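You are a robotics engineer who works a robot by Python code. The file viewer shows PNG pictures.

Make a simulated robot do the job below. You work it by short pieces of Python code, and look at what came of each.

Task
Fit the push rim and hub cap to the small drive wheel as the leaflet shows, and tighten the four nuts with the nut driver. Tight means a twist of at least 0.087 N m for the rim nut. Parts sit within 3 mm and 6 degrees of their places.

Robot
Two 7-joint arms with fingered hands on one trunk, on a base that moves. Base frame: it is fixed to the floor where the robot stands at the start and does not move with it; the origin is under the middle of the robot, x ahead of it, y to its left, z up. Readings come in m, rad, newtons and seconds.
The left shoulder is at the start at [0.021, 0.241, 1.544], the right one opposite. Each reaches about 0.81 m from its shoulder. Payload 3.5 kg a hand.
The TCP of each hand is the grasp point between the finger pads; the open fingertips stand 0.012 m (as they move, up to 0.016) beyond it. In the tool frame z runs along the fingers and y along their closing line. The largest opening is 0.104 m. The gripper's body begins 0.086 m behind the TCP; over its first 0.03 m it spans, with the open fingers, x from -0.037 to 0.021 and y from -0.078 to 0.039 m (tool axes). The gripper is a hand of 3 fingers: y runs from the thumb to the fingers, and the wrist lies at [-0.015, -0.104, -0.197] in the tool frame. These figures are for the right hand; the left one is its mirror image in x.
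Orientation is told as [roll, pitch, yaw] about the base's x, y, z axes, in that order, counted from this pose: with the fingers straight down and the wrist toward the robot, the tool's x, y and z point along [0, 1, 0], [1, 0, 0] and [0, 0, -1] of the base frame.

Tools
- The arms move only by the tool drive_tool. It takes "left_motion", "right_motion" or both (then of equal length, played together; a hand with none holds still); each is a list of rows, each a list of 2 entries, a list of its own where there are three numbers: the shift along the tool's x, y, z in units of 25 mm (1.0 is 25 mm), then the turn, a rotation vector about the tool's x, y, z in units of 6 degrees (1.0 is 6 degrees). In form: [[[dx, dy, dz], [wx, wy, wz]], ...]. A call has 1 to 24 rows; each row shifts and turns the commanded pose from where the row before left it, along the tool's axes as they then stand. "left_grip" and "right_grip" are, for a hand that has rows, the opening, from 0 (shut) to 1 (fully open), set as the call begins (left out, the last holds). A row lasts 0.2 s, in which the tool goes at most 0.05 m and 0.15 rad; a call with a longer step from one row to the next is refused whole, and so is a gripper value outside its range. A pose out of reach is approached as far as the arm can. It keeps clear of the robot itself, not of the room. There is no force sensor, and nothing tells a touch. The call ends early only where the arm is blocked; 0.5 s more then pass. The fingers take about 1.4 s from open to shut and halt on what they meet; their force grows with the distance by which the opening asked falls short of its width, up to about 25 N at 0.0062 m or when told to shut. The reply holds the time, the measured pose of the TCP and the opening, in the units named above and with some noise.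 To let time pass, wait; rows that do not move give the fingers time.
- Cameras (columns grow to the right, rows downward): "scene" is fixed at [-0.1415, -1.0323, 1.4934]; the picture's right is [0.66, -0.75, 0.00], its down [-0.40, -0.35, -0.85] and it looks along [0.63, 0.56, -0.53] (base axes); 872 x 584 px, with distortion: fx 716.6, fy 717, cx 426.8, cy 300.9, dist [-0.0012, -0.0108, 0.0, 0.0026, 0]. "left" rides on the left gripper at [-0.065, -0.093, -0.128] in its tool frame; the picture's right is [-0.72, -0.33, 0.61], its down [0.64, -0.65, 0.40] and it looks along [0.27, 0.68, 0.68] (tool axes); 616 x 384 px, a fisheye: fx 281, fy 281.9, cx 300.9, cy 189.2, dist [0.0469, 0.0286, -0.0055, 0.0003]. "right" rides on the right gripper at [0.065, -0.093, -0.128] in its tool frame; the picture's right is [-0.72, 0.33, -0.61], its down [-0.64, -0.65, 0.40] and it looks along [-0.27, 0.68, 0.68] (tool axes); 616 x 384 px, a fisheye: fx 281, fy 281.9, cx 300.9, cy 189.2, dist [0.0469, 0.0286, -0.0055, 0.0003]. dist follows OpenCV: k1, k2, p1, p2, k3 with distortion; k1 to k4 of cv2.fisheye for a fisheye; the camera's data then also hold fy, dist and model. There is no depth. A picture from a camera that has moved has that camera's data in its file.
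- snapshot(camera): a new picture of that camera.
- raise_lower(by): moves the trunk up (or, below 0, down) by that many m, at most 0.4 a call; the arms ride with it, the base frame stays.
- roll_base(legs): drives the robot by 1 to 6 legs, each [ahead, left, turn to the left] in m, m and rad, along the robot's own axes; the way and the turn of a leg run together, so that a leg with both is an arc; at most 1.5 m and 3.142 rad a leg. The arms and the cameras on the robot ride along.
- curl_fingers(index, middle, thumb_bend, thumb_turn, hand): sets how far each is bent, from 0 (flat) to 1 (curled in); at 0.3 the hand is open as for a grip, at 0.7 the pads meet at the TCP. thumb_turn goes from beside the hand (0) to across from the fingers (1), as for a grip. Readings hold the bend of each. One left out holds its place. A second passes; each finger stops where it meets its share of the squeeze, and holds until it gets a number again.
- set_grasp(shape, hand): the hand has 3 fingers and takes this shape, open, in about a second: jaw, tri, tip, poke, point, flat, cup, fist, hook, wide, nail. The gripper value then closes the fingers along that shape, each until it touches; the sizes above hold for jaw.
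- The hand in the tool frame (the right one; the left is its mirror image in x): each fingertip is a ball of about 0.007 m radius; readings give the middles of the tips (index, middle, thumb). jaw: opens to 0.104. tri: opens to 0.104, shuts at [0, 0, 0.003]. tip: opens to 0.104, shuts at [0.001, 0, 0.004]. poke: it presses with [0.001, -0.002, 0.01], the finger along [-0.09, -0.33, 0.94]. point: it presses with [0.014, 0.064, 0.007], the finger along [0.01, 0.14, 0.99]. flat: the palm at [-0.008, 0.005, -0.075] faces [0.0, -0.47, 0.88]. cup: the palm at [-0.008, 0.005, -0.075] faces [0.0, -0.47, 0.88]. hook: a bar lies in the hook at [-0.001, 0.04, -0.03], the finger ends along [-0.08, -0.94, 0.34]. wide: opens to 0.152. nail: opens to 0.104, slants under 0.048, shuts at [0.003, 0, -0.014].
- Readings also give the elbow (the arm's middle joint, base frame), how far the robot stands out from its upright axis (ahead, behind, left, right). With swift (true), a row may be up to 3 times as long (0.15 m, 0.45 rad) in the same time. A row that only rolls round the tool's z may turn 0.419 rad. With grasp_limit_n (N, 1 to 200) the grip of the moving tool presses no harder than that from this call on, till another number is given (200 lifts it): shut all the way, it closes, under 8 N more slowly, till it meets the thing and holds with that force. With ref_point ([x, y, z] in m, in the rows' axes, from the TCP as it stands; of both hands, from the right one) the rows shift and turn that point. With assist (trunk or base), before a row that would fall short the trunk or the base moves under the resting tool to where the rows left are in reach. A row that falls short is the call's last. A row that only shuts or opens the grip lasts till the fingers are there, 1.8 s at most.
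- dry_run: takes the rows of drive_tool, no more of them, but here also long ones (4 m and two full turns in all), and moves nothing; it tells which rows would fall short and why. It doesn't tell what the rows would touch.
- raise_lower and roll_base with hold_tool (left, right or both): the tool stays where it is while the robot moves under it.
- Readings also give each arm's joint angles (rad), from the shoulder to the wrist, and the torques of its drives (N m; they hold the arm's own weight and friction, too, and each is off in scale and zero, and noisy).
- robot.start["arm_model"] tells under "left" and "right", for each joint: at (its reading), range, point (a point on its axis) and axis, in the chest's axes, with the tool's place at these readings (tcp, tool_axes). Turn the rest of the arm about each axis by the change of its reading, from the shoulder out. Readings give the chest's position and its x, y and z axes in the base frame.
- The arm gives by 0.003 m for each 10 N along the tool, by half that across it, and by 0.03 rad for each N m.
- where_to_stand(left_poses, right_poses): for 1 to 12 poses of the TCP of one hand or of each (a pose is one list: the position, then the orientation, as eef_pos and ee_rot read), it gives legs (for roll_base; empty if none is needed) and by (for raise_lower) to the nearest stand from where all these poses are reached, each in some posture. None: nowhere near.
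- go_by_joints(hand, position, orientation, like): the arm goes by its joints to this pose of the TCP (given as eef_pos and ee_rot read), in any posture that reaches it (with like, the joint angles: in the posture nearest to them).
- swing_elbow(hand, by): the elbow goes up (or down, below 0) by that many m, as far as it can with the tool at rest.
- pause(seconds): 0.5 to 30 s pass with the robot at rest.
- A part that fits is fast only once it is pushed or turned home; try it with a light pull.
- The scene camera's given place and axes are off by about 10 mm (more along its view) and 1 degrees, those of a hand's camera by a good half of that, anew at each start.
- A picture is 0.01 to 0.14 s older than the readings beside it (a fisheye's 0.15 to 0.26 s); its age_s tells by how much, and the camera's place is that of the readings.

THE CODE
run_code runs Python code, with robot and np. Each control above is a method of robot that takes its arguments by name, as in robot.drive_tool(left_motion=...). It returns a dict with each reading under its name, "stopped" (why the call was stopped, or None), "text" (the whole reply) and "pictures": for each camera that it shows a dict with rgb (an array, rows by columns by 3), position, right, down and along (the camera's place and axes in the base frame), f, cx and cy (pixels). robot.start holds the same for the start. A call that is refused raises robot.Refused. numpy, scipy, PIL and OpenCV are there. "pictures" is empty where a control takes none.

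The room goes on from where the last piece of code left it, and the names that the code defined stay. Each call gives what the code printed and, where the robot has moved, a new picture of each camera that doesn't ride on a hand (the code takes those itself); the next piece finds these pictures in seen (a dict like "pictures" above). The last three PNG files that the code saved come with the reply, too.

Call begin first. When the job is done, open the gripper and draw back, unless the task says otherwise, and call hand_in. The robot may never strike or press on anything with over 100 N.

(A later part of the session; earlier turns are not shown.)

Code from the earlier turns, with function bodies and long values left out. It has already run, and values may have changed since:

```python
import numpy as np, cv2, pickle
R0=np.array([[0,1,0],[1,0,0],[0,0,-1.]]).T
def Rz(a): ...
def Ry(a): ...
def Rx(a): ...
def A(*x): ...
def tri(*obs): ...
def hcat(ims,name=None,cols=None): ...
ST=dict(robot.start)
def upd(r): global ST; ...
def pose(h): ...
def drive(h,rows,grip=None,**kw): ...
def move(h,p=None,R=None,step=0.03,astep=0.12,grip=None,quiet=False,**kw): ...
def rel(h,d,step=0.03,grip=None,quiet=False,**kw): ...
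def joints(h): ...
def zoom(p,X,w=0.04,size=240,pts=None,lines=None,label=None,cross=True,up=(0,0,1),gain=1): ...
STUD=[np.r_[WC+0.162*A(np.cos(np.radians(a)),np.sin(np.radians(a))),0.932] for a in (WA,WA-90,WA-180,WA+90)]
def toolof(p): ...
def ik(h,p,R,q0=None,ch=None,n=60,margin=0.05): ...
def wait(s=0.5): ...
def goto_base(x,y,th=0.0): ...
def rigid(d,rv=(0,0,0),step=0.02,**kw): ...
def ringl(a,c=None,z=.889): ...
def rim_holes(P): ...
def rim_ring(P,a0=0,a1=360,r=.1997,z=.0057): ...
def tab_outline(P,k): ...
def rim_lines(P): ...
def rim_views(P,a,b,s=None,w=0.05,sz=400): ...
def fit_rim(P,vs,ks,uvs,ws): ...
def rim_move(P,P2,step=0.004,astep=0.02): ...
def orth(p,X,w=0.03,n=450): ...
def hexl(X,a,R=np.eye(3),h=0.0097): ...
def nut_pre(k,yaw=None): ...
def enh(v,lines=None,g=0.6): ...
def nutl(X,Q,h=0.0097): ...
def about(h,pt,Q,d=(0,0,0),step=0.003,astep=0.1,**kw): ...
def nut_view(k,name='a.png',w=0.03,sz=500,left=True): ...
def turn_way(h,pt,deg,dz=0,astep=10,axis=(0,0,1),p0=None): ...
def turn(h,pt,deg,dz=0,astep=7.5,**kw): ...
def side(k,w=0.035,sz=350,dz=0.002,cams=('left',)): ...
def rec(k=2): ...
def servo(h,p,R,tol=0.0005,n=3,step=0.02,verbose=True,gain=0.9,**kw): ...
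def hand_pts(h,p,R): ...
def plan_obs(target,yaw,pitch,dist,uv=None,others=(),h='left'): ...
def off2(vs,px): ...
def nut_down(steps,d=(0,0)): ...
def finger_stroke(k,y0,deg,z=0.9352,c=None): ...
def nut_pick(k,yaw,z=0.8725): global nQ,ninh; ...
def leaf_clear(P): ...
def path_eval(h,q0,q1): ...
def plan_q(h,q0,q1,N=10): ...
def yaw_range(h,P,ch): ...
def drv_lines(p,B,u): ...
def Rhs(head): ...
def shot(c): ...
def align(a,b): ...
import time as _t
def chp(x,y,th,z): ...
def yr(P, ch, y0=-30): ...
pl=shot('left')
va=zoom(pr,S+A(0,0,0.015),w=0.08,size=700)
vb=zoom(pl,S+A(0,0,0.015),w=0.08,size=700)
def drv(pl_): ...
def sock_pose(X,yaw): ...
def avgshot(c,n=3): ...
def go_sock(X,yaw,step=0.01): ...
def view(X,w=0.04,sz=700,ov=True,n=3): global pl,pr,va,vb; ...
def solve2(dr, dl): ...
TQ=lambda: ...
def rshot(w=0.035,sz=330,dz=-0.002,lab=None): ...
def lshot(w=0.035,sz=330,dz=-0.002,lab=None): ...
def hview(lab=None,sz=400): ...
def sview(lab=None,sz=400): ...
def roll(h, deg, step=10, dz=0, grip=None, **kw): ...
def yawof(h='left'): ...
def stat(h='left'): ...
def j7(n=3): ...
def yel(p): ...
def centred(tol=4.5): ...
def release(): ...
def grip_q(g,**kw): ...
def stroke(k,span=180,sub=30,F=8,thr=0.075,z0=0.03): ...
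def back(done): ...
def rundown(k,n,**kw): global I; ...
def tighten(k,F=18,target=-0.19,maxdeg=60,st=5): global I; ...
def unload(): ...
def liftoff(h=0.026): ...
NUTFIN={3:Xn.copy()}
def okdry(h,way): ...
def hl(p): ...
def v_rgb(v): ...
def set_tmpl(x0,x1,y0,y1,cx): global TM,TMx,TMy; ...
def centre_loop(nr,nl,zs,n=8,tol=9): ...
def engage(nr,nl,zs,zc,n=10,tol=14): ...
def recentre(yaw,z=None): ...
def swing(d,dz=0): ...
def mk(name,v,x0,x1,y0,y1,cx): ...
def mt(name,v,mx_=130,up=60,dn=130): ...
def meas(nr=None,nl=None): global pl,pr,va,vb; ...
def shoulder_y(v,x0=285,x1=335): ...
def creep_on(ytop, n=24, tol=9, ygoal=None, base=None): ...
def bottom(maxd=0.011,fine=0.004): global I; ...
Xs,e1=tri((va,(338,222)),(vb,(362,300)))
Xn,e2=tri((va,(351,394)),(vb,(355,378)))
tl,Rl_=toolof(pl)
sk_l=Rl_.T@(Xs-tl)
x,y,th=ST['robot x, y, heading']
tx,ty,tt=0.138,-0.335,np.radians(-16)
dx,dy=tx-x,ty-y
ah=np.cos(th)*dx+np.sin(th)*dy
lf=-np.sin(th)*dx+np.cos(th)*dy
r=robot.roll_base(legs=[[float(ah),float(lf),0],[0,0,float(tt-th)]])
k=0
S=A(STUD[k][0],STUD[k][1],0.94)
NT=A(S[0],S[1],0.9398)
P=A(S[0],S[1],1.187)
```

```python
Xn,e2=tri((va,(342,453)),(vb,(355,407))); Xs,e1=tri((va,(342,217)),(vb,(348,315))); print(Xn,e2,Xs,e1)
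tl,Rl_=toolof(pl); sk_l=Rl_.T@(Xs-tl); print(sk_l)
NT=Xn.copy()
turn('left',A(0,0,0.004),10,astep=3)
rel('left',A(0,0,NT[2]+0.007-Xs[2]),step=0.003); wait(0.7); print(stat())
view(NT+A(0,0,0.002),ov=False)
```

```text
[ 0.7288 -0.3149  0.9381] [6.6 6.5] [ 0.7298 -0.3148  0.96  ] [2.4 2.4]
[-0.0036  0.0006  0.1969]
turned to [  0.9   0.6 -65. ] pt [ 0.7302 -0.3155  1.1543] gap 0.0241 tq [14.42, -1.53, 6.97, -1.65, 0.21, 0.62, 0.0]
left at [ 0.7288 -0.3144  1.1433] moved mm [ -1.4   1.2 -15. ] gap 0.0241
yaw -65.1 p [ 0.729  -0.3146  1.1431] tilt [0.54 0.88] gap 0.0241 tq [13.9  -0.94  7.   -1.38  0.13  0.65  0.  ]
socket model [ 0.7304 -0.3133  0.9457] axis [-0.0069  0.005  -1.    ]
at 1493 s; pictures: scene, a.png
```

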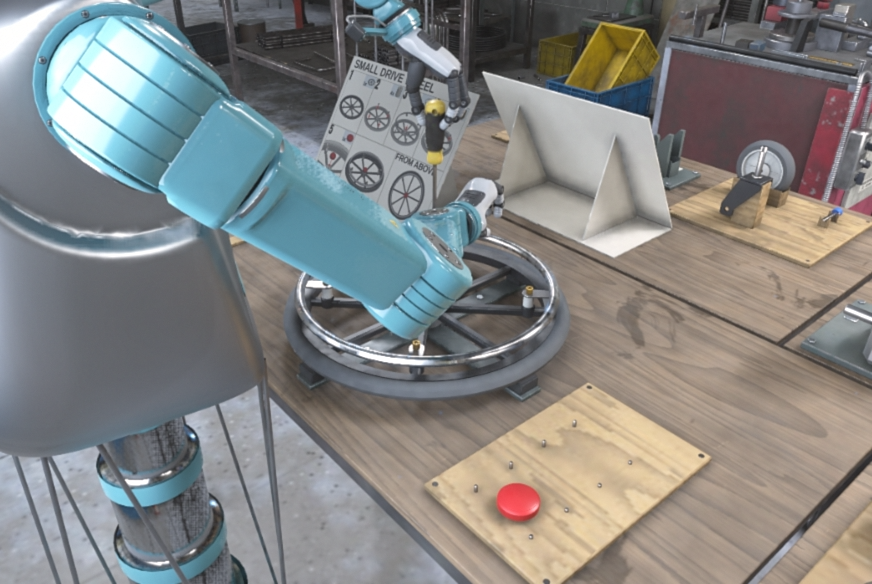

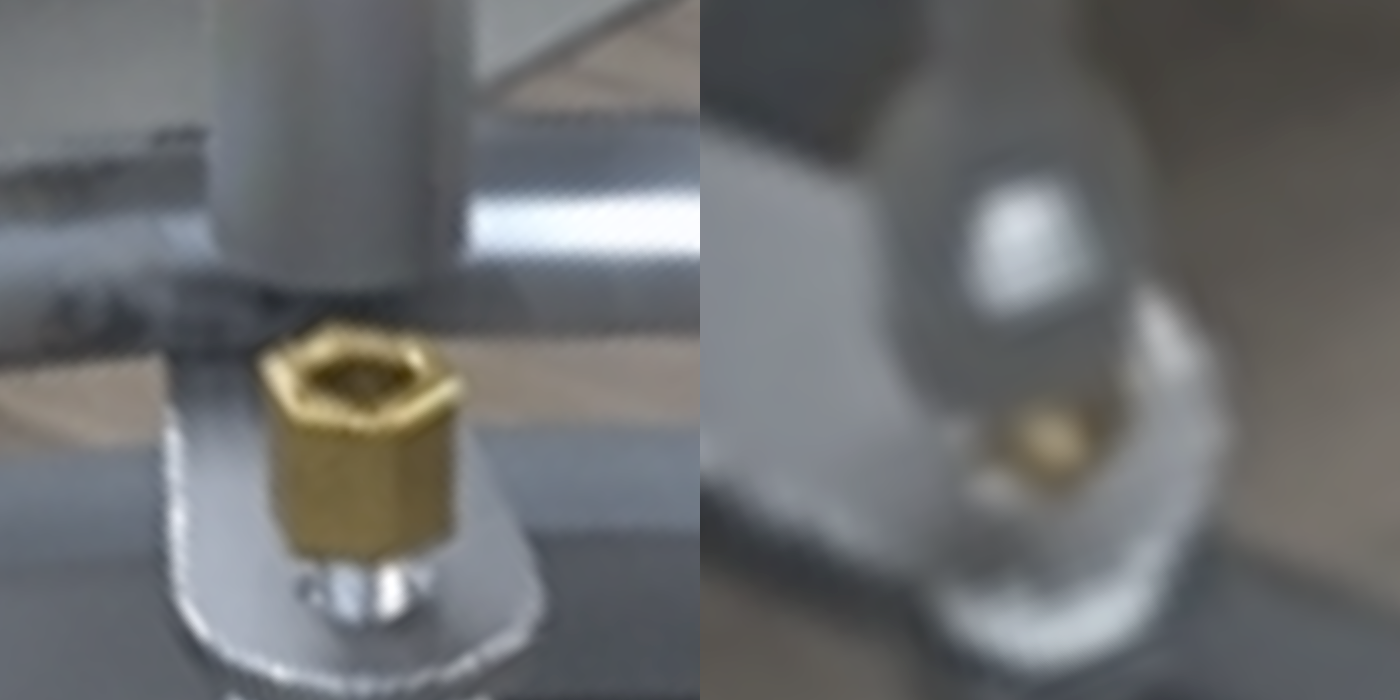

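```python
mk('rs',va,222,458,20,200,340); mk('rn',va,150,560,500,680,362); mk('ls',vb,215,410,130,350,311); mk('ln',vb,150,560,530,670,347)
dr,dl,_,m=meas(); print(dr,dl,m)
rel('left',-solve2(dr,dl)+A(0,0,-0.004),step=0.002); wait(0.6)
print(meas(),mt('rs',va),shoulder_y(va))
hcat([enh(va,None,0.8),enh(vb,None,0.8)],'a.png')
```

```text
-22 -36 0.9959508180618286
left at [ 0.7294 -0.3174  1.1397] moved mm [ 0.4 -2.8 -3.4] gap 0.0241
(7, 13, 29, 0.9515931010246277) (369, 29, 0.9515931010246277) 14
at 1495 s; pictures: scene, a.png
```

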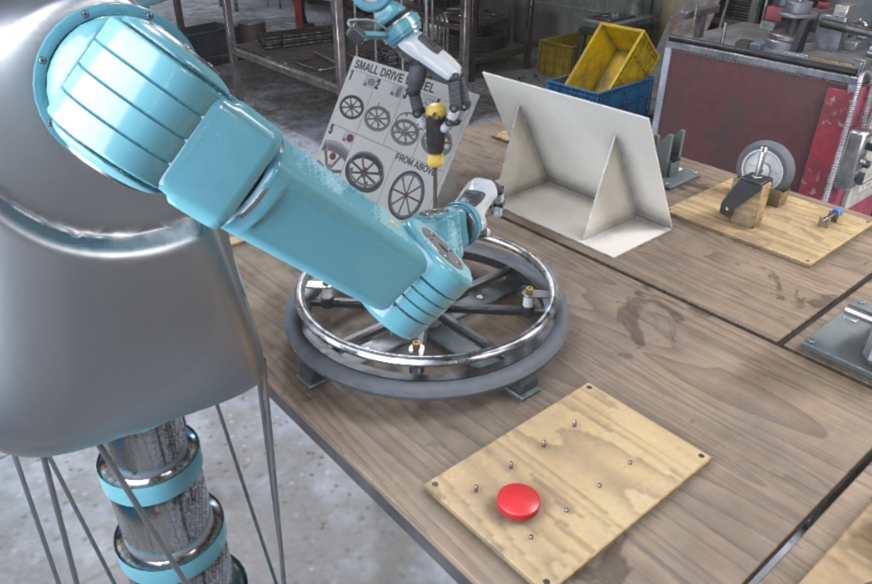

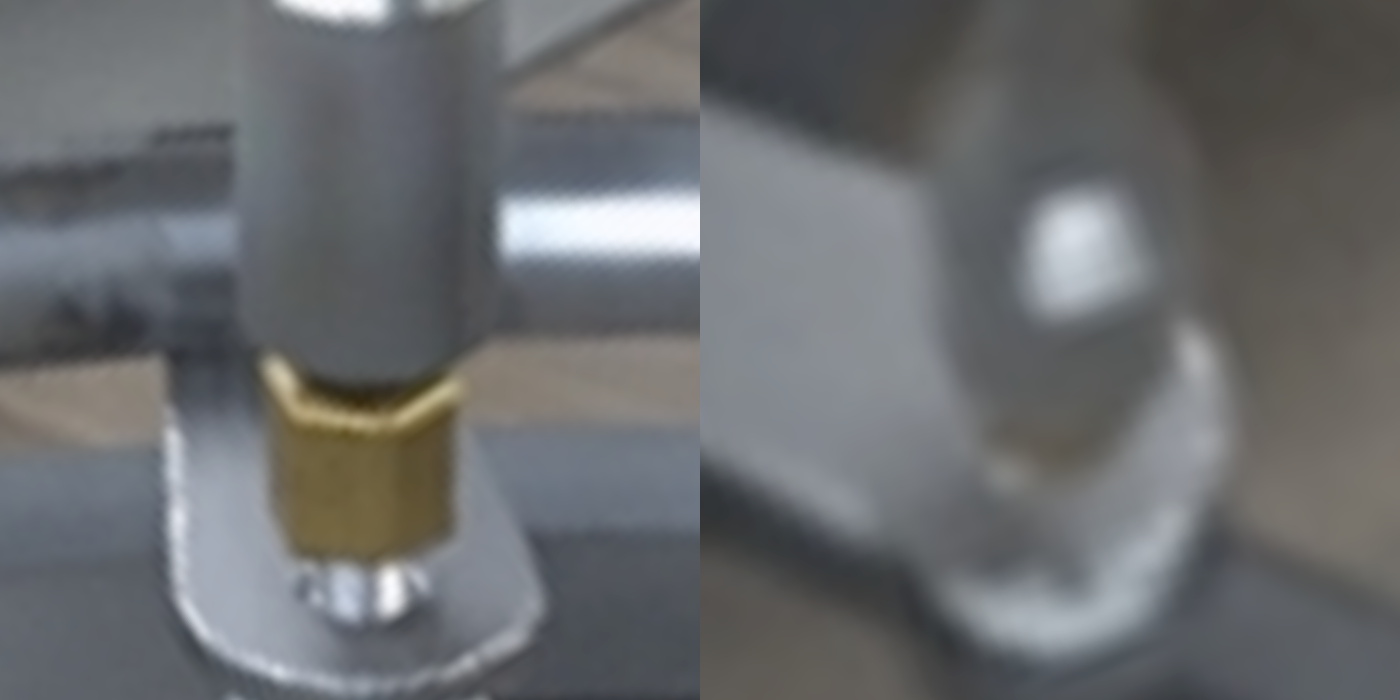

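```python
def shoulder_y(v,x0=320,x1=375):
    a=v_rgb(v).min(2)[:190,x0:x1].max(1); i=np.where(a>205)[0]
    return int(i.max()) if len(i) else -1
print(shoulder_y(va))
r_=creep_on(64); print(r_)
hcat([enh(va,None,0.8),enh(vb,None,0.8)],'a.png')
```

```text
14
dr 6 dl 13 y 15 m 0.95 load -0.0 gap 0.0241
dr -7 dl 7 y 24 m 0.94 load 0.3 gap 0.0241
dr 3 dl 5 y 68 m 0.87 load 0.0 gap 0.0241
dr -5 dl 1 y 79 m 0.90 load 1.1 gap 0.0241
dr 0 dl 3 y 79 m 0.86 load 3.9 gap 0.0241
dr 1 dl 0 y 77 m 0.81 load 0.1 gap 0.0238
dr -6 dl 5 y 80 m 0.89 load 2.3 gap 0.0238
dr -12 dl -3 y 71 m 0.93 load 0.2 gap 0.0232
dr -26 dl -66 y 25 m 0.96 load 0.0 gap 0.0232
dr 11 dl -14 y 30 m 0.92 load -0.0 gap 0.0232
dr -4 dl -3 y 42 m 0.93 load 0.2 gap 0.0232
dr -2 dl -6 y 52 m 0.92 load 2.0 gap 0.0232
dr -8 dl -25 y 42 m 0.93 load -0.2 gap 0.0232
dr 6 dl 9 y 37 m 0.89 load 0.3 gap 0.0232
dr 4 dl 6 y 53 m 0.91 load 0.3 gap 0.0232
dr 4 dl 9 y 68 m 0.89 load 1.2 gap 0.0232
dr 5 dl -1 y 57 m 0.88 load 0.0 gap 0.0232
dr 5 dl 7 y 69 m 0.87 load 1.9 gap 0.0232
dr -6 dl 1 y 61 m 0.91 load 0.2 gap 0.0232
dr 5 dl 5 y 69 m 0.86 load 0.8 gap 0.0232
dr 3 dl 8 y 80 m 0.82 load 2.0 gap 0.0229
dr 1 dl 8 y 79 m 0.86 load 0.0 gap 0.0229
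dr 1 dl 5 y 78 m 0.83 load 0.8 gap 0.0229
dr 5 dl 7 y 102 m 0.84 load 1.5 gap 0.0229
leadin
at 1517 s; pictures: scene, a.png
```

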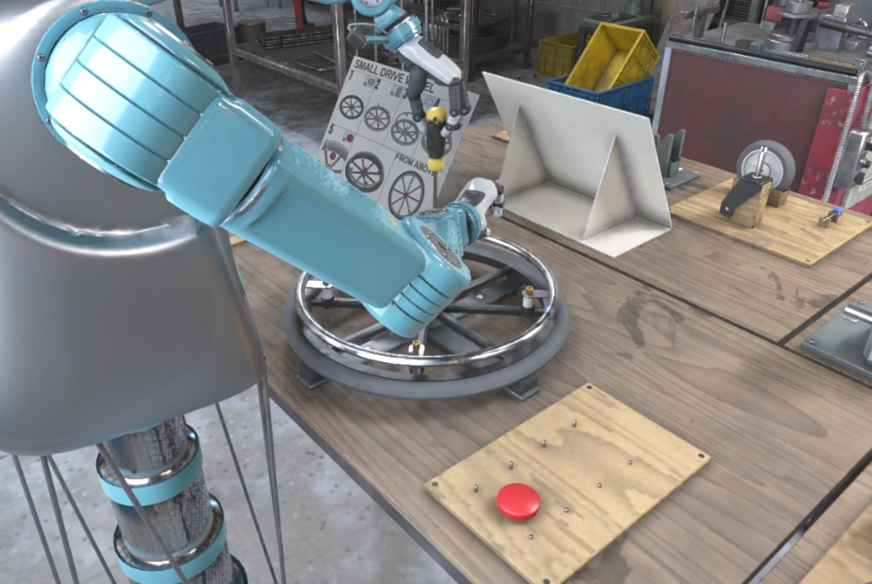

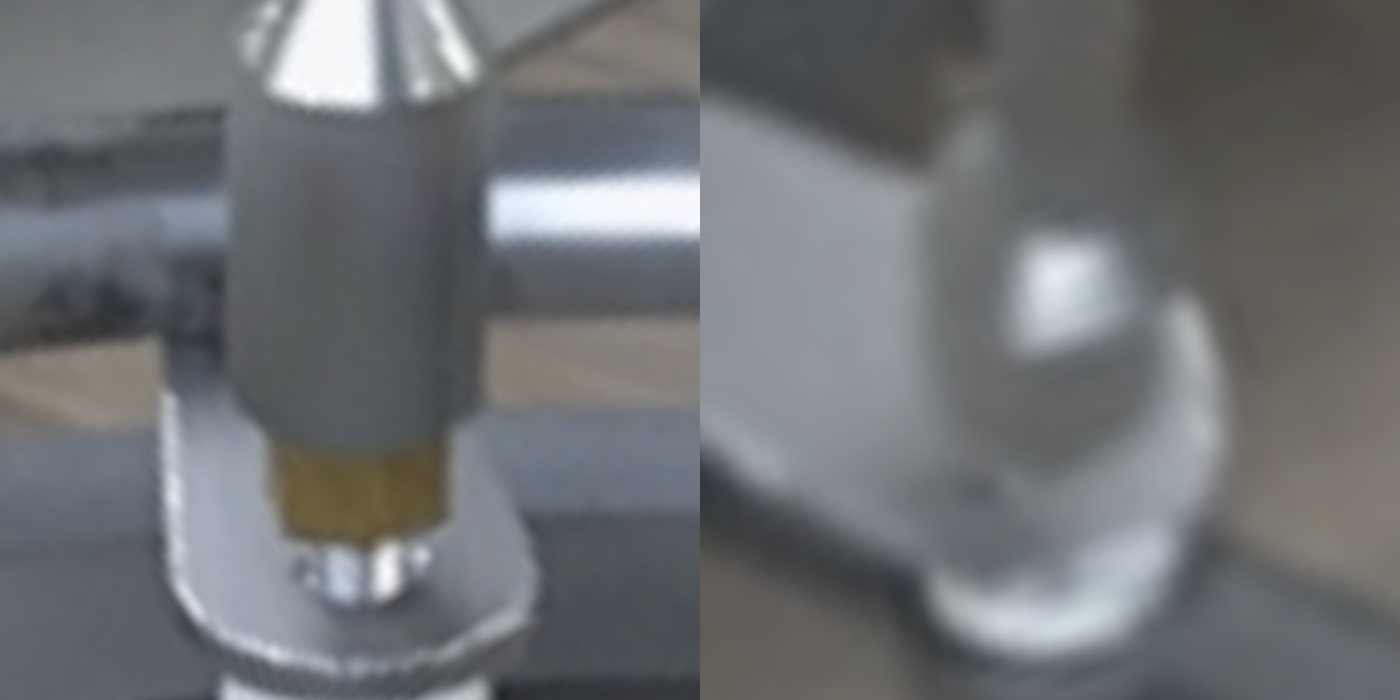

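```python
bottom(); print(stat())
```

```text
2 [ 0.7273 -0.3196  1.1322] [ 0.13 -0.65  0.08  0.08  0.    0.    0.  ]
4 [ 0.7265 -0.3186  1.1311] [ 0.01 -0.17  0.08 -0.01  0.01 -0.01 -0.01]
5 [ 0.7266 -0.3199  1.1277] [ 0.06 -0.58  0.01  0.07  0.   -0.03  0.  ]
6 [ 0.7267 -0.3195  1.1268] [ 0.11 -0.46  0.    0.05  0.   -0.02  0.01]
7 [ 0.7274 -0.319   1.1274] [ 0.16 -0.35  0.02  0.06  0.01 -0.01  0.01]
8 [ 0.7266 -0.3183  1.1251] [ 0.1  -0.67  0.32 -0.14  0.02  0.1   0.  ]
9 [ 0.726  -0.3188  1.1247] [ 0.76 -0.14  0.52  0.02  0.03  0.13  0.02]
10 [ 0.726  -0.3188  1.1244] [-0.43 -0.55 -0.56  0.15 -0.04 -0.09  0.  ]
11 [ 0.7275 -0.3201  1.125 ] [-1.64 -0.57 -1.32  0.19 -0.1  -0.24 -0.02]
yaw -65.1 p [ 0.7275 -0.3201  1.125 ] tilt [0.54 0.88] gap 0.022 tq [11.95 -1.02  5.02 -0.97  0.04  0.22  0.  ]
at 1527 s; pictures: scene, a.png
```

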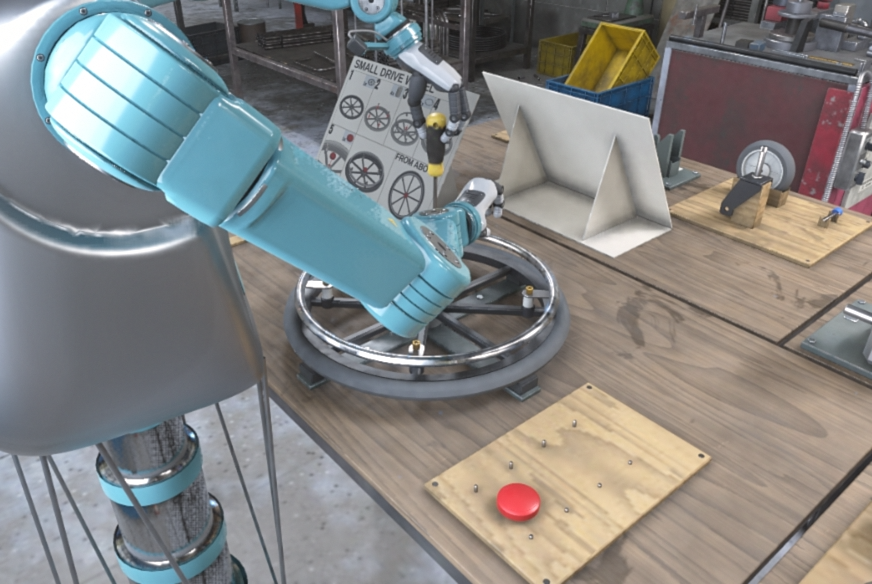

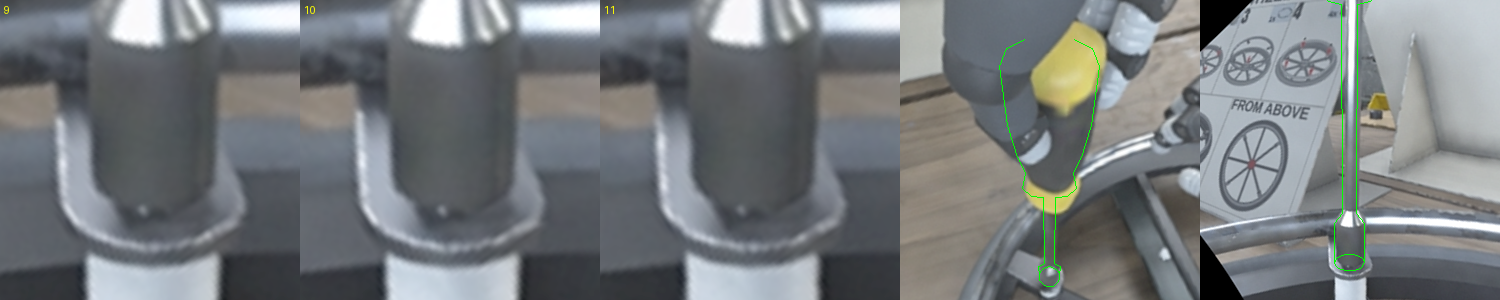

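```python
NT=A(0.7295,-0.3151,0.9385)
rel('left',A(0.0015,0.003,0.0018),step=0.001); release(); wait(0.6); print(centred(20))
recentre(-65,1.1225); print(stat(),centred(20))
I=[hview('rec',sz=300)]
res,done=stroke(0,span=50,sub=25)
if res=='ok':
    I.append(hview('end',sz=300)); joints('left'); back(180); I.append(hview('back',sz=300)); print(stat(),centred()); joints('left')
I.append(sview(sz=300)); I.append(rshot(sz=300,dz=-0.006))
hcat(I,'a.png',len(I))
```

```text
left at [ 0.7272 -0.3166  1.1249] moved mm [-0.3  3.5 -0.1] gap 0.0218
(np.True_, array([0.2, 0.6]))
left at [ 0.7287 -0.3167  1.1245] err mm [ 1.7 -1.4  2.9] deg [-0.14 -0.11  0.02] gap 0.0589
yaw -65.1 p [ 0.7287 -0.3165  1.1241] tilt [ 0.07 -0.16] gap 0.0589 tq [13.57 -0.52  6.46 -1.06  0.14  0.52  0.04] (np.True_, array([-0. ,  2.8]))
c [-0.   2.8] gap 0.0262 0.0257 j7 [0.01, 0.07] total 50 ok
left q [1.515, 0.407, -1.539, 0.688, 2.175, -1.442, -1.515] tq [17.08, -0.41, 4.6, 0.03, 0.76, 0.04, 0.07] elbow [0.5356, -0.1025, 1.3408] chest [0.1482, -0.34, 1.3659] base [0.1371, -0.3333, -0.275]
yaw 65.0 p [ 0.7278 -0.3151  1.1221] tilt [-0.12 -0.13] gap 0.0587 tq [15.34  0.02  4.37 -1.83 -0.51 -0.34  0.03] (np.True_, array([ 0.6, -2.1]))
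left q [1.7, 0.178, -1.93, 1.079, 1.337, -1.742, 2.286] tq [15.34, 0.02, 4.37, -1.83, -0.51, -0.34, 0.03] elbow [0.5301, -0.1722, 1.3817] chest [0.1481, -0.3404, 1.3664] base [0.1371, -0.3333, -0.275]
at 1543 s; pictures: scene, a.png
```

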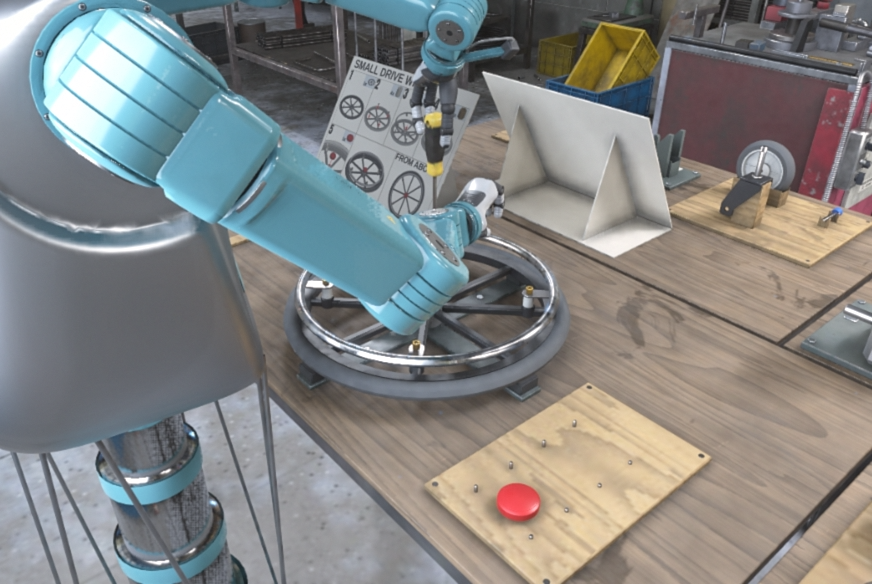

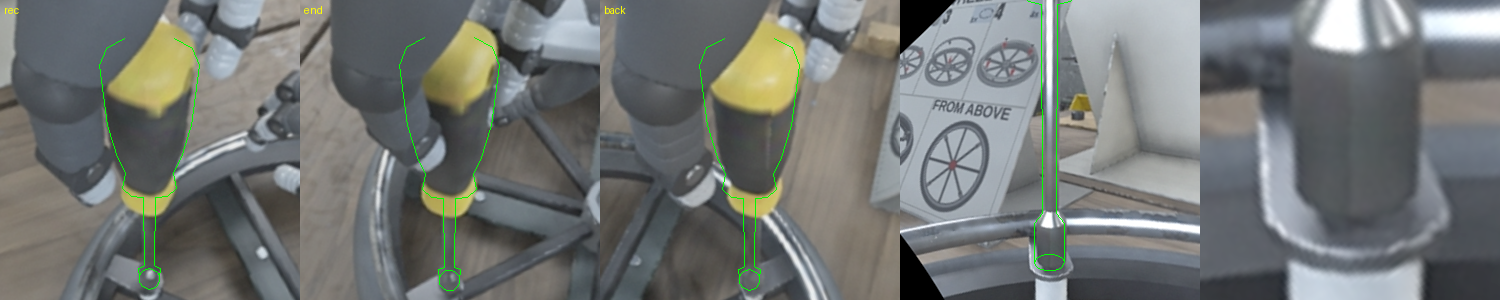

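```python
rel('left',A(0.0012,0.0005,0),step=0.001); wait(0.5); print(centred())
t0=_t.time(); res,done=rundown(0,5); print(_t.time()-t0)
```

```text
left at [ 0.7298 -0.3154  1.1233] moved mm [ 2.  -0.3  1.2] gap 0.0587
(np.True_, array([-0.3, -0.7]))
c [-0.4 -0.8] gap 0.0262 0.0243 j7 [0.07, 0.06, -0.01, 0.03, 0.07, 0.07] total 230 ok
c [ 0.  -2.3] gap 0.0254 0.0232 j7 [-0.01, 0.05, 0.04, 0.07, 0.02, 0.06] total 410 ok
c [ 0.3 -0.8] gap 0.024 0.0227 j7 [-0.02, 0.09, 0.03, 0.06, 0.02, 0.06] total 590 ok
c [ 1.4 -0.1] gap 0.027 0.0247 j7 [0.07, 0.06, 0.07, 0.03, 0.01, 0.05] total 770 ok
c [ 2.2 -1. ] gap 0.0254 0.0239 j7 [0.03, 0.07, 0.07, 0.03, 0.0, 0.07] total 950 ok
yaw 64.7 p [ 0.7289 -0.3156  1.1235] tilt [-0.38 -0.01] gap 0.0591 tq [15.44 -0.22  4.34 -2.06 -0.53 -0.36  0.02]
245.84582567214966
at 1621 s; pictures: scene, a.png
```

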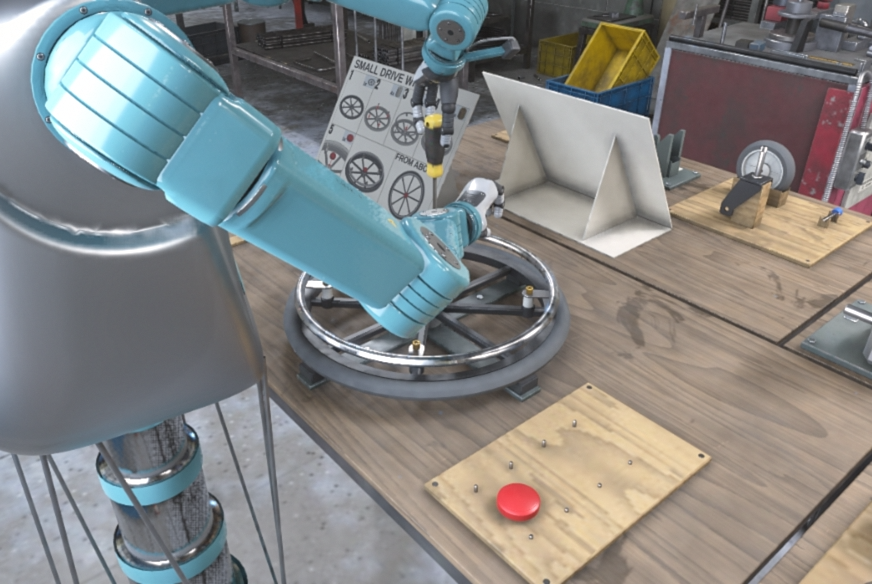

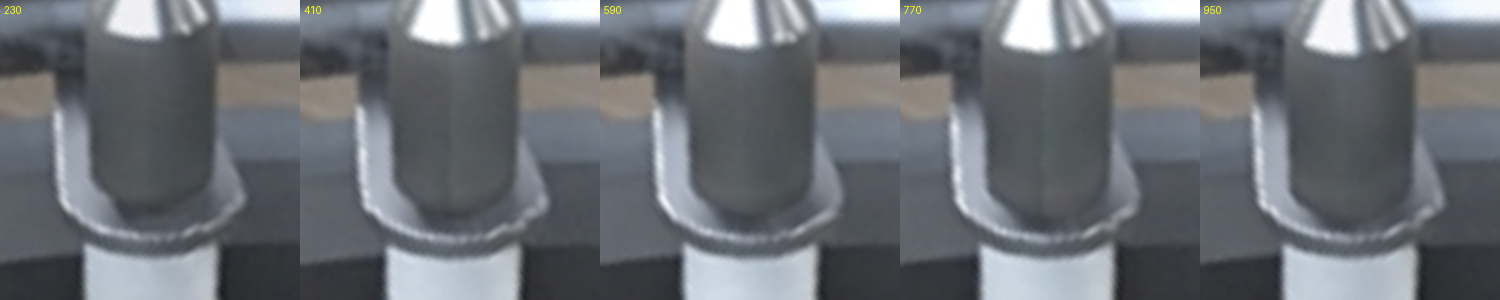

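```python
if res=='ok':
    t0=_t.time(); res,done=rundown(0,6); print(_t.time()-t0)
```

```text
c [2.  0.4] gap 0.0232 0.023 j7 [-0.02, 0.01, 0.06, -0.02, 0.06, 0.03] total 1130 ok
c [ 0.8 -0.5] gap 0.0271 0.0271 j7 [0.07, 0.07, 0.01, 0.01, 0.06, -0.01] total 1310 ok
c [ 2.6 -1.3] gap 0.0265 0.0265 j7 [0.08, -0.04, 0.08, 0.01, 0.06, 0.06] total 1490 ok
c [0.5 0.2] gap 0.0266 0.0258 j7 [0.0, 0.02, 0.08, 0.04, 0.06, 0.02] total 1670 ok
c [ 2.1 -1.2] gap 0.0256 0.0233 j7 [-0.03, -0.08] total 1730 torque
yaw 5.3 p [ 0.7286 -0.3141  1.1226] tilt [0. 0.] gap 0.0233 tq [13.99 -1.34  6.25 -1.47 -0.55  0.23 -0.08]
238.6751172542572
at 1689 s; pictures: scene, a.png
```

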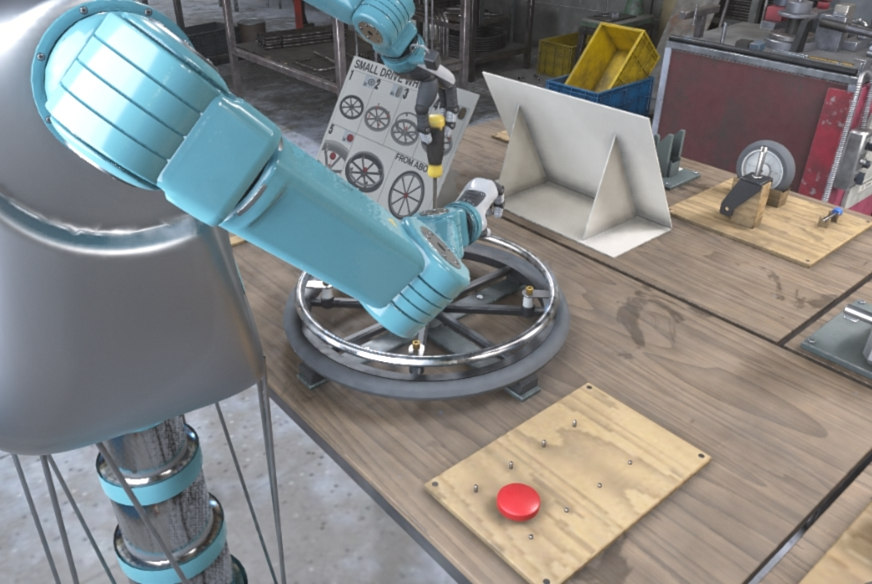

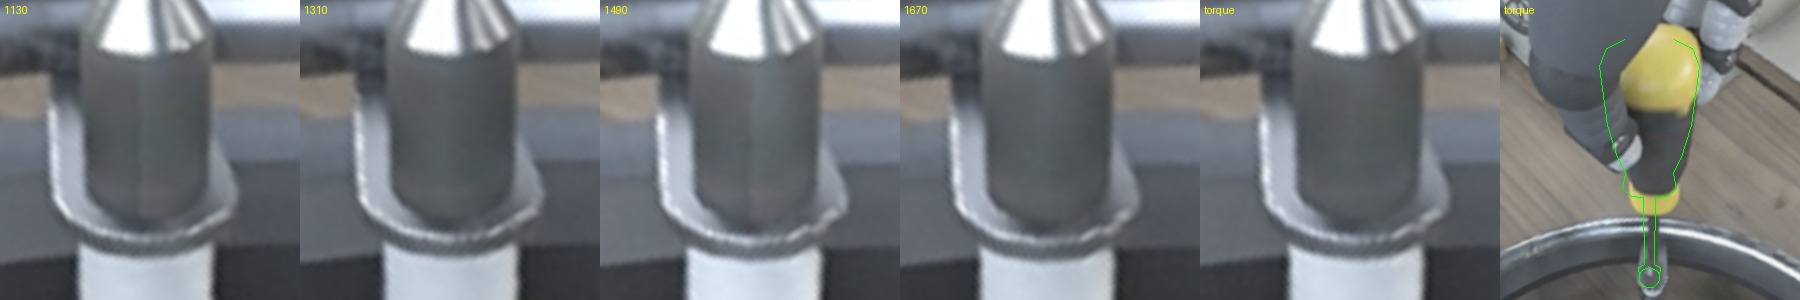

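```python
back(25); print(stat(),centred(),j7(2))
im0=hview('before',sz=300)
done=tighten(0,maxdeg=85,target=-0.195)
hcat([im0]+I[::2]+I[-1:],'a.png',min(6,len(I[::2])+2))
```

```text
yaw 30.0 p [ 0.7269 -0.3152  1.1235] tilt [-0.01 -0.21] gap 0.0594 tq [14.69 -0.48  5.41 -1.72 -0.6  -0.15 -0.01] (np.True_, array([ 2.1, -1.2])) 0.025
yaw 30.0 p [ 0.7292 -0.3147  1.1231] tilt [-0.01 -0.21] gap 0.0256 tq [15.55  0.04  5.87 -1.77 -0.75 -0.27  0.02] 0.03
[(5, -0.035, 0.0256), (10, -0.11, 0.0255), (15, -0.11, 0.0255), (20, -0.125, 0.0255), (25, -0.13, 0.0255), (30, -0.145, 0.0255), (35, -0.14, 0.0247), (40, -0.15, 0.0248), (45, -0.16, 0.0248), (50, -0.155, 0.0248), (55, -0.15, 0.0248), (60, -0.18, 0.0247), (65, -0.21, 0.0248)]
yaw -34.3 p [ 0.7302 -0.3153  1.1227] tilt [ 0.05 -0.03] gap 0.0248 tq [13.36 -1.36  6.39 -1.4  -0.33  0.54 -0.22]
at 1721 s; pictures: scene, a.png
```

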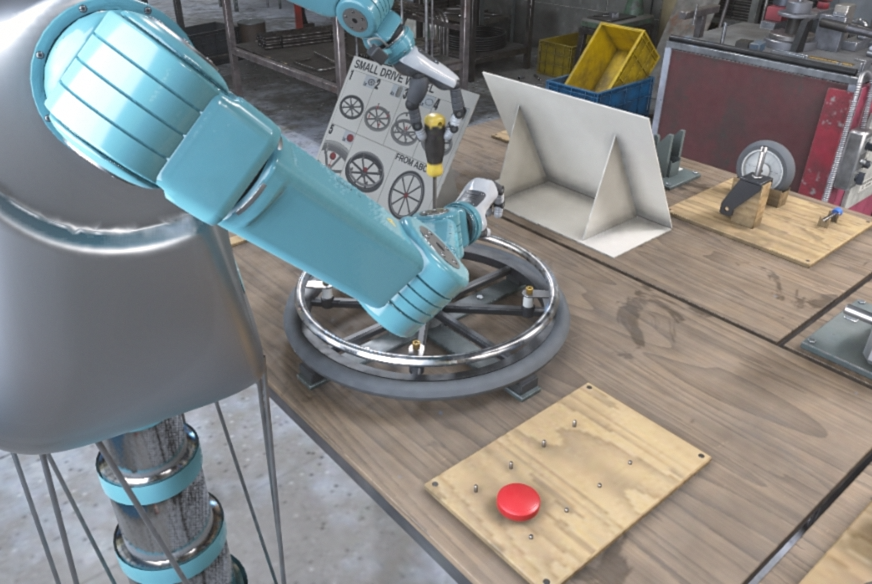

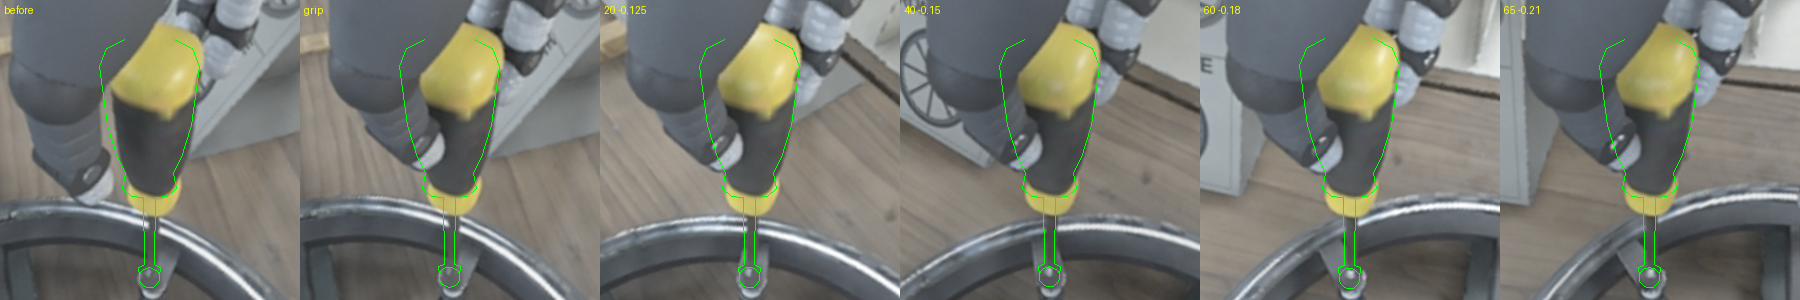

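```python
unload(); drive('left',[[[0,0,0.04],[0,0,0]]]); release(); wait(0.5); print(stat(),centred())
im0=hview('A',sz=350)
roll('left',yawof()+110,step=10); wait(0.5); ok,c=centred(); print(stat(),ok,c)
im1=hview('B',sz=350)
if ok:
    grip_q(0.0,grasp_limit_n=12); wait(0.5); print(stat(),ST['left_fingertips'],j7(2))
    im2=hview('grip',sz=350)
    liftoff()
    view(NT+A(0,0,-0.002),w=0.06,ov=False,sz=600)
    hcat([im0,im1,im2,hview('up',sz=350)],'b.png',4)
```

```text
unwind -0.195; unwind -0.1; unwind -0.03; unwind 0.04; 
yaw -24.9 p [ 0.728  -0.3162  1.1215] tilt [-0.2  -0.03] gap 0.0615 tq [13.46 -1.18  6.28 -1.6  -0.39  0.3   0.02] (np.True_, array([0.4, 1. ]))
yaw -110.1 p [ 0.7289 -0.3146  1.1224] tilt [0.07 0.03] gap 0.0615 tq [15.58  0.33  4.72 -0.51  0.58  0.01  0.02] True [2.4 0.7]
yaw -110.2 p [ 0.7289 -0.3145  1.1224] tilt [0.07 0.03] gap 0.0192 tq [15.57 -0.09  4.65 -0.41  0.5   0.    0.01] [[-0.0093, 0.0149, 0.0047], [0.009, 0.0148, 0.0043], [-0.0001, -0.0222, 0.0027]] 0.005
yaw -110.2 p [ 0.7302 -0.3162  1.1246] tilt [0.07 0.03] gap 0.0193 tq [16.46 -0.31  5.08 -0.36  0.68  0.02  0.02]
yaw -110.2 p [ 0.7272 -0.3155  1.129 ] tilt [0.07 0.03] gap 0.0193 tq [15.94 -0.12  5.1  -0.41  0.66  0.01  0.03]
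yaw -110.2 p [ 0.7274 -0.3153  1.1351] tilt [0.07 0.03] gap 0.0189 tq [15.73 -0.71  5.16 -0.77  0.66  0.02  0.02]
yaw -110.1 p [ 0.7298 -0.3154  1.1484] tilt [ 0.16 -0.06] gap 0.0189 tq [15.93 -0.39  5.1  -0.69  0.68  0.03  0.02]
socket model [ 0.7281 -0.3143  0.9508] axis [-0.0152  0.0026 -0.9999]
at 1745 s; pictures: scene, a.png, b.png
```

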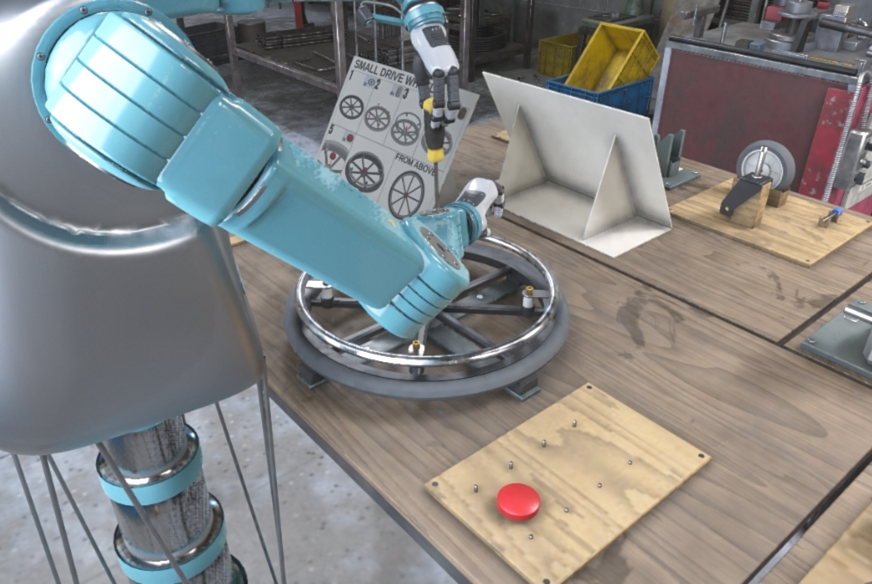

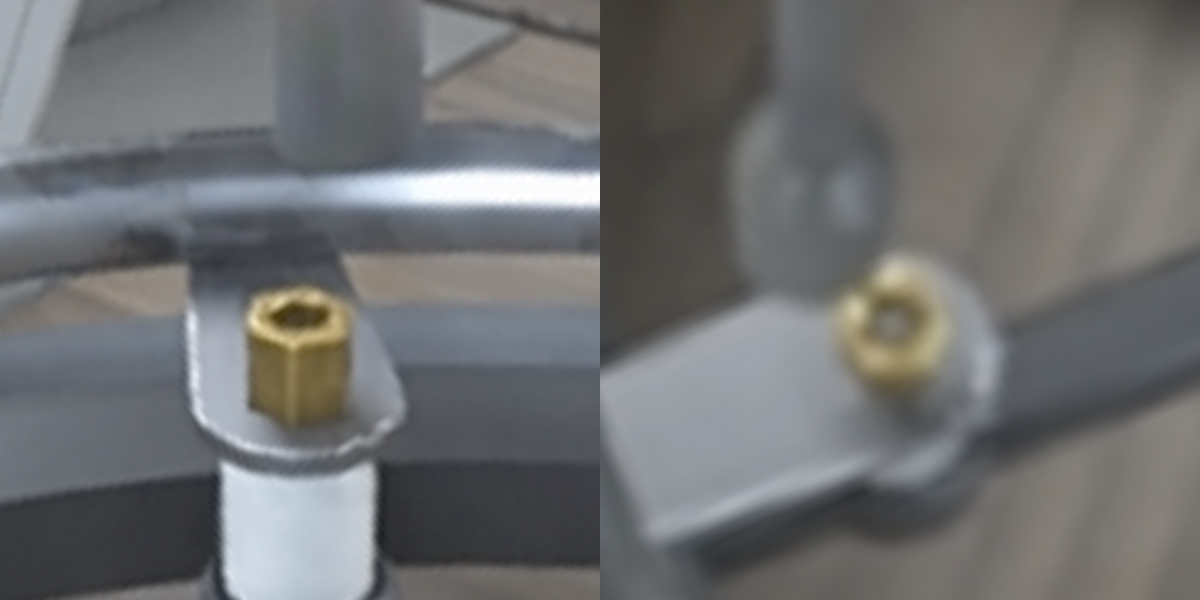

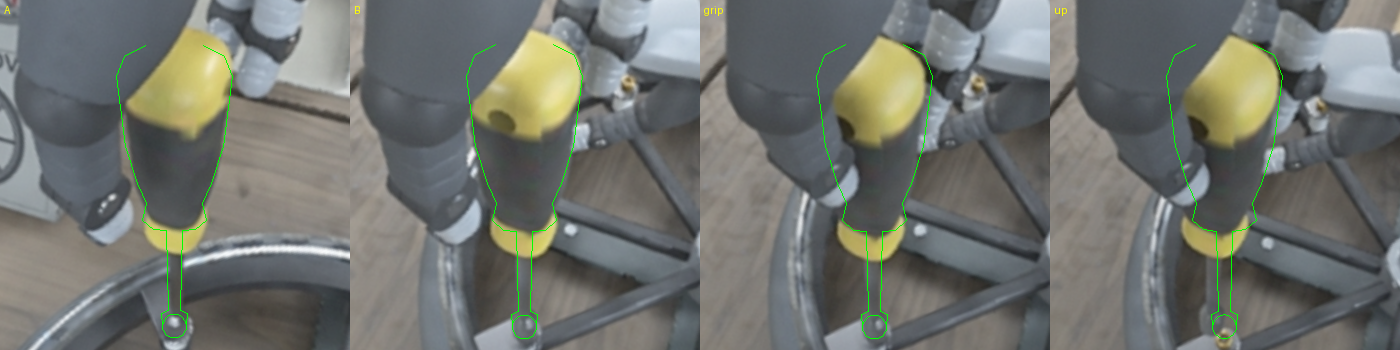

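```python
NUTFIN[0]=NT.copy()
r=robot.raise_lower(by=0.08); upd(r); print(r['stopped'],stat(),pose('right')[0],ST['chest position'])
roll('left',-80,step=10); print(stat())
q0h=np.array([0.0,0.1,-0.1,1.6,1.8,-0.3,-0.2]); q0l=np.array(ST['left_joint angles'])
for P in ((0.62,-0.50),(0.62,-0.42),(0.66,-0.45),(0.58,-0.50),(0.58,-0.40),(0.56,-0.45)):
    for H in (15,30,45):
        a=ik('right',A(P[0],P[1],1.14),Rhs(H),q0=q0h,n=100); b=ik('left',A(P[0],P[1],1.192),Rz(H-5)@R0,q0=q0l,n=100)
        print(P,H,'R',np.round(a[0],2),round(a[1],4),'L',np.round(b[0],2),round(b[1],4))
```

```text
None yaw -110.1 p [ 0.7305 -0.315   1.2274] tilt [ 0.03 -0.07] gap 0.0189 tq [16.88  0.42  3.24  3.2   0.66 -0.02  0.08] [ 0.7367 -0.4261  1.0741] [0.1403, -0.3362, 1.4421]
yaw -30.1 p [ 0.7278 -0.3153  1.2283] tilt [ 0.14 -0.21] gap 0.0193 tq [14.26  0.7   5.27  2.16 -0.15  0.64 -0.01]
(0.62, -0.5) 15 R [-0.06 -0.3  -0.36  1.52  1.24  0.46  0.02] 0.0 L [ 1.02 -0.14 -0.98  1.34  0.11 -1.91  1.34] 0.0
(0.62, -0.5) 30 R [-0.03 -0.13 -0.35  1.61  1.62  0.19 -0.19] 0.0001 L [ 1.24 -0.15 -1.25  1.17  0.45 -1.94  1.75] 0.0001
(0.62, -0.5) 45 R [ 0.15  0.24 -0.6   1.6   1.87  0.17 -0.03] 0.0001 L [ 1.4  -0.23 -1.47  0.95  0.78 -1.92  2.05] 0.0
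(0.62, -0.42) 15 R [-0.01 -0.35 -0.56  1.36  1.21  0.7   0.06] 0.0 L [ 1.1   0.19 -1.16  1.69  0.42 -1.95  1.52] 0.0
(0.62, -0.42) 30 R [-0.04 -0.24 -0.49  1.51  1.35  0.34 -0.02] 0.0001 L [ 1.33  0.16 -1.42  1.56  0.72 -1.95  1.94] 0.0
(0.62, -0.42) 45 R [ 0.07 -0.02 -0.57  1.55  1.84  0.15 -0.26] 0.0001 L [ 1.47  0.08 -1.59  1.41  0.96 -1.95  2.23] 0.0
(0.66, -0.45) 15 R [ 0.12 -0.35 -0.46  1.26  1.24  0.64  0.09] 0.0 L [ 1.01  0.   -0.93  1.42  0.15 -1.87  1.26] 0.0
(0.66, -0.45) 30 R [ 0.1  -0.23 -0.42  1.39  1.39  0.29  0.01] 0.0001 L [ 1.1  -0.05 -1.02  1.27  0.22 -1.96  1.53] 0.0002
(0.66, -0.45) 45 R [ 0.2  -0.01 -0.52  1.41  1.76  0.1  -0.1 ] 0.0001 L [ 1.33 -0.07 -1.34  1.08  0.63 -1.95  1.94] 0.0001
(0.58, -0.5) 15 R [-0.19 -0.27 -0.38  1.66  1.23  0.45  0.02] 0.0 L [ 1.17 -0.06 -1.26  1.48  0.44 -1.95  1.64] 0.0
(0.58, -0.5) 30 R [-0.16 -0.09 -0.37  1.74  1.63  0.19 -0.21] 0.0001 L [ 1.38 -0.11 -1.49  1.32  0.77 -1.94  2.01] 0.0001
(0.58, -0.5) 45 R [ 0.03  0.29 -0.59  1.74  1.88  0.2  -0.06] 0.0002 L [ 1.47 -0.21 -1.61  1.13  0.98 -1.94  2.24] 0.0002
(0.58, -0.4) 15 R [-0.15 -0.35 -0.62  1.45  1.14  0.72  0.07] 0.0 L [ 1.28  0.3  -1.42  1.88  0.69 -1.93  1.83] 0.0
(0.58, -0.4) 30 R [-0.16 -0.22 -0.56  1.61  1.3   0.38 -0.01] 0.0 L [ 1.48  0.23 -1.63  1.77  0.94 -1.92  2.19] 0.0
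(0.58, -0.4) 45 R [-0.07 -0.04 -0.57  1.67  1.81  0.15 -0.33] 0.0001 L [ 1.57  0.14 -1.72  1.64  1.14 -1.93  2.44] 0.0
(0.56, -0.45) 15 R [-0.25 -0.29 -0.52  1.64  1.15  0.58  0.05] 0.0 L [ 1.32  0.13 -1.47  1.75  0.72 -1.94  1.9 ] 0.0
(0.56, -0.45) 30 R [-0.23 -0.14 -0.47  1.75  1.4   0.27 -0.07] 0.0001 L [ 1.48  0.05 -1.62  1.63  0.96 -1.94  2.22] 0.0
(0.56, -0.45) 45 R [-0.07  0.16 -0.59  1.78  1.89  0.2  -0.24] 0.0001 L [ 1.57 -0.04 -1.73  1.48  1.18 -1.92  2.45] 0.0
at 1748 s; pictures: scene
```

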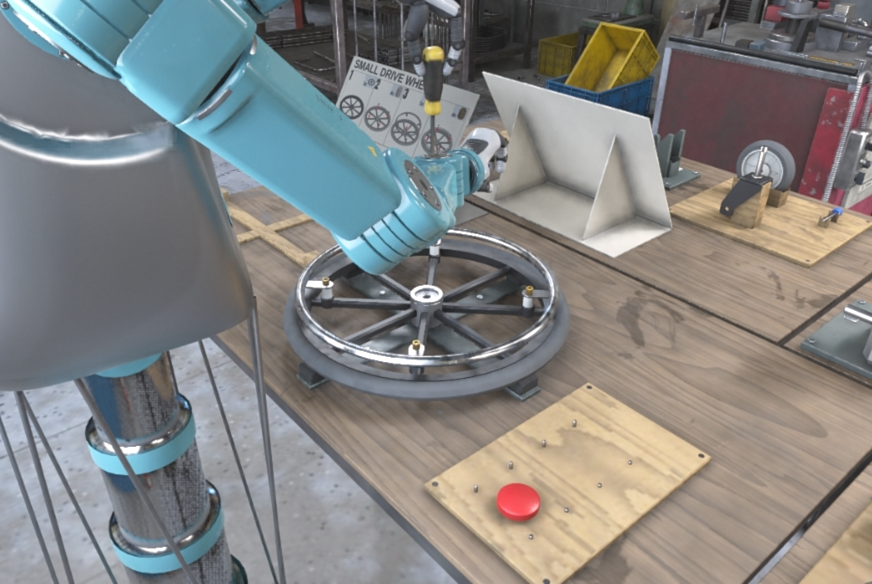

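```python
PH=A(0.64,-0.44,1.14); H=45
pre=PH-Rhs(H)[:,2]*0.085
way=[(A(0.66,-0.52,1.13),Rz(25)@Ry(-60)@Rx(0)@R0),(pre,Rhs(H))]
if okdry('right',way):
    for P_,R_ in way: move('right',P_,R_,step=0.02,grip=0.58)
    joints('right')
    wl=[(A(0.68,-0.38,1.215),Rz(5)@R0),(A(PH[0],PH[1],1.192),Rz(40)@R0)]
    if okdry('left',wl):
        for P_,R_ in wl: move('left',P_,R_,step=0.015,astep=0.1)
        joints('left'); wait(0.7)
        pr=shot('right'); pl=shot('left'); tl,Rl_=toolof(pl); B=tl+Rl_@A(0,0,-0.03); u=Rl_[:,2]
        va=zoom(pr,B+u*0.10,w=0.28,size=800); vb=zoom(pl,B+u*0.10,w=0.14,size=800)
        hcat([enh(va,drv_lines(pr,B,u),0.8),enh(vb,drv_lines(pl,B,u),0.8)],'a.png')
```

```text
right at [ 0.6583 -0.5207  1.1289] err mm [-1.7 -0.7 -1.1] deg [ 0.12 -0.18  0.43] gap 0.0584
right at [ 0.5798 -0.499   1.1396] err mm [-0.1  1.1 -0.4] deg [ 0.17  0.23 -0.21] gap 0.0584
right q [0.335, 0.545, -1.073, 1.733, 1.895, 0.585, 0.269] tq [9.37, 2.75, 3.35, 6.56, -0.79, 0.11, -0.03] elbow [0.1526, -0.7319, 1.1888] chest [0.1398, -0.3367, 1.4447] base [0.1371, -0.3333, -0.275]
left at [ 0.681  -0.3784  1.2136] err mm [ 1.   1.6 -1.4] deg [-0.17 -0.07  0.04] gap 0.0185
left at [ 0.6406 -0.4419  1.1923] err mm [ 0.6 -1.9  0.3] deg [0.51 0.2  0.22] gap 0.0183
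left q [1.321, -0.024, -1.36, 1.215, 0.667, -2.014, 2.009] tq [14.46, -1.67, 5.33, 1.04, -0.64, -0.27, -0.02] elbow [0.4967, -0.224, 1.3732] chest [0.1404, -0.337, 1.4422] base [0.1371, -0.3333, -0.275]
at 1758 s; pictures: scene, a.png
```

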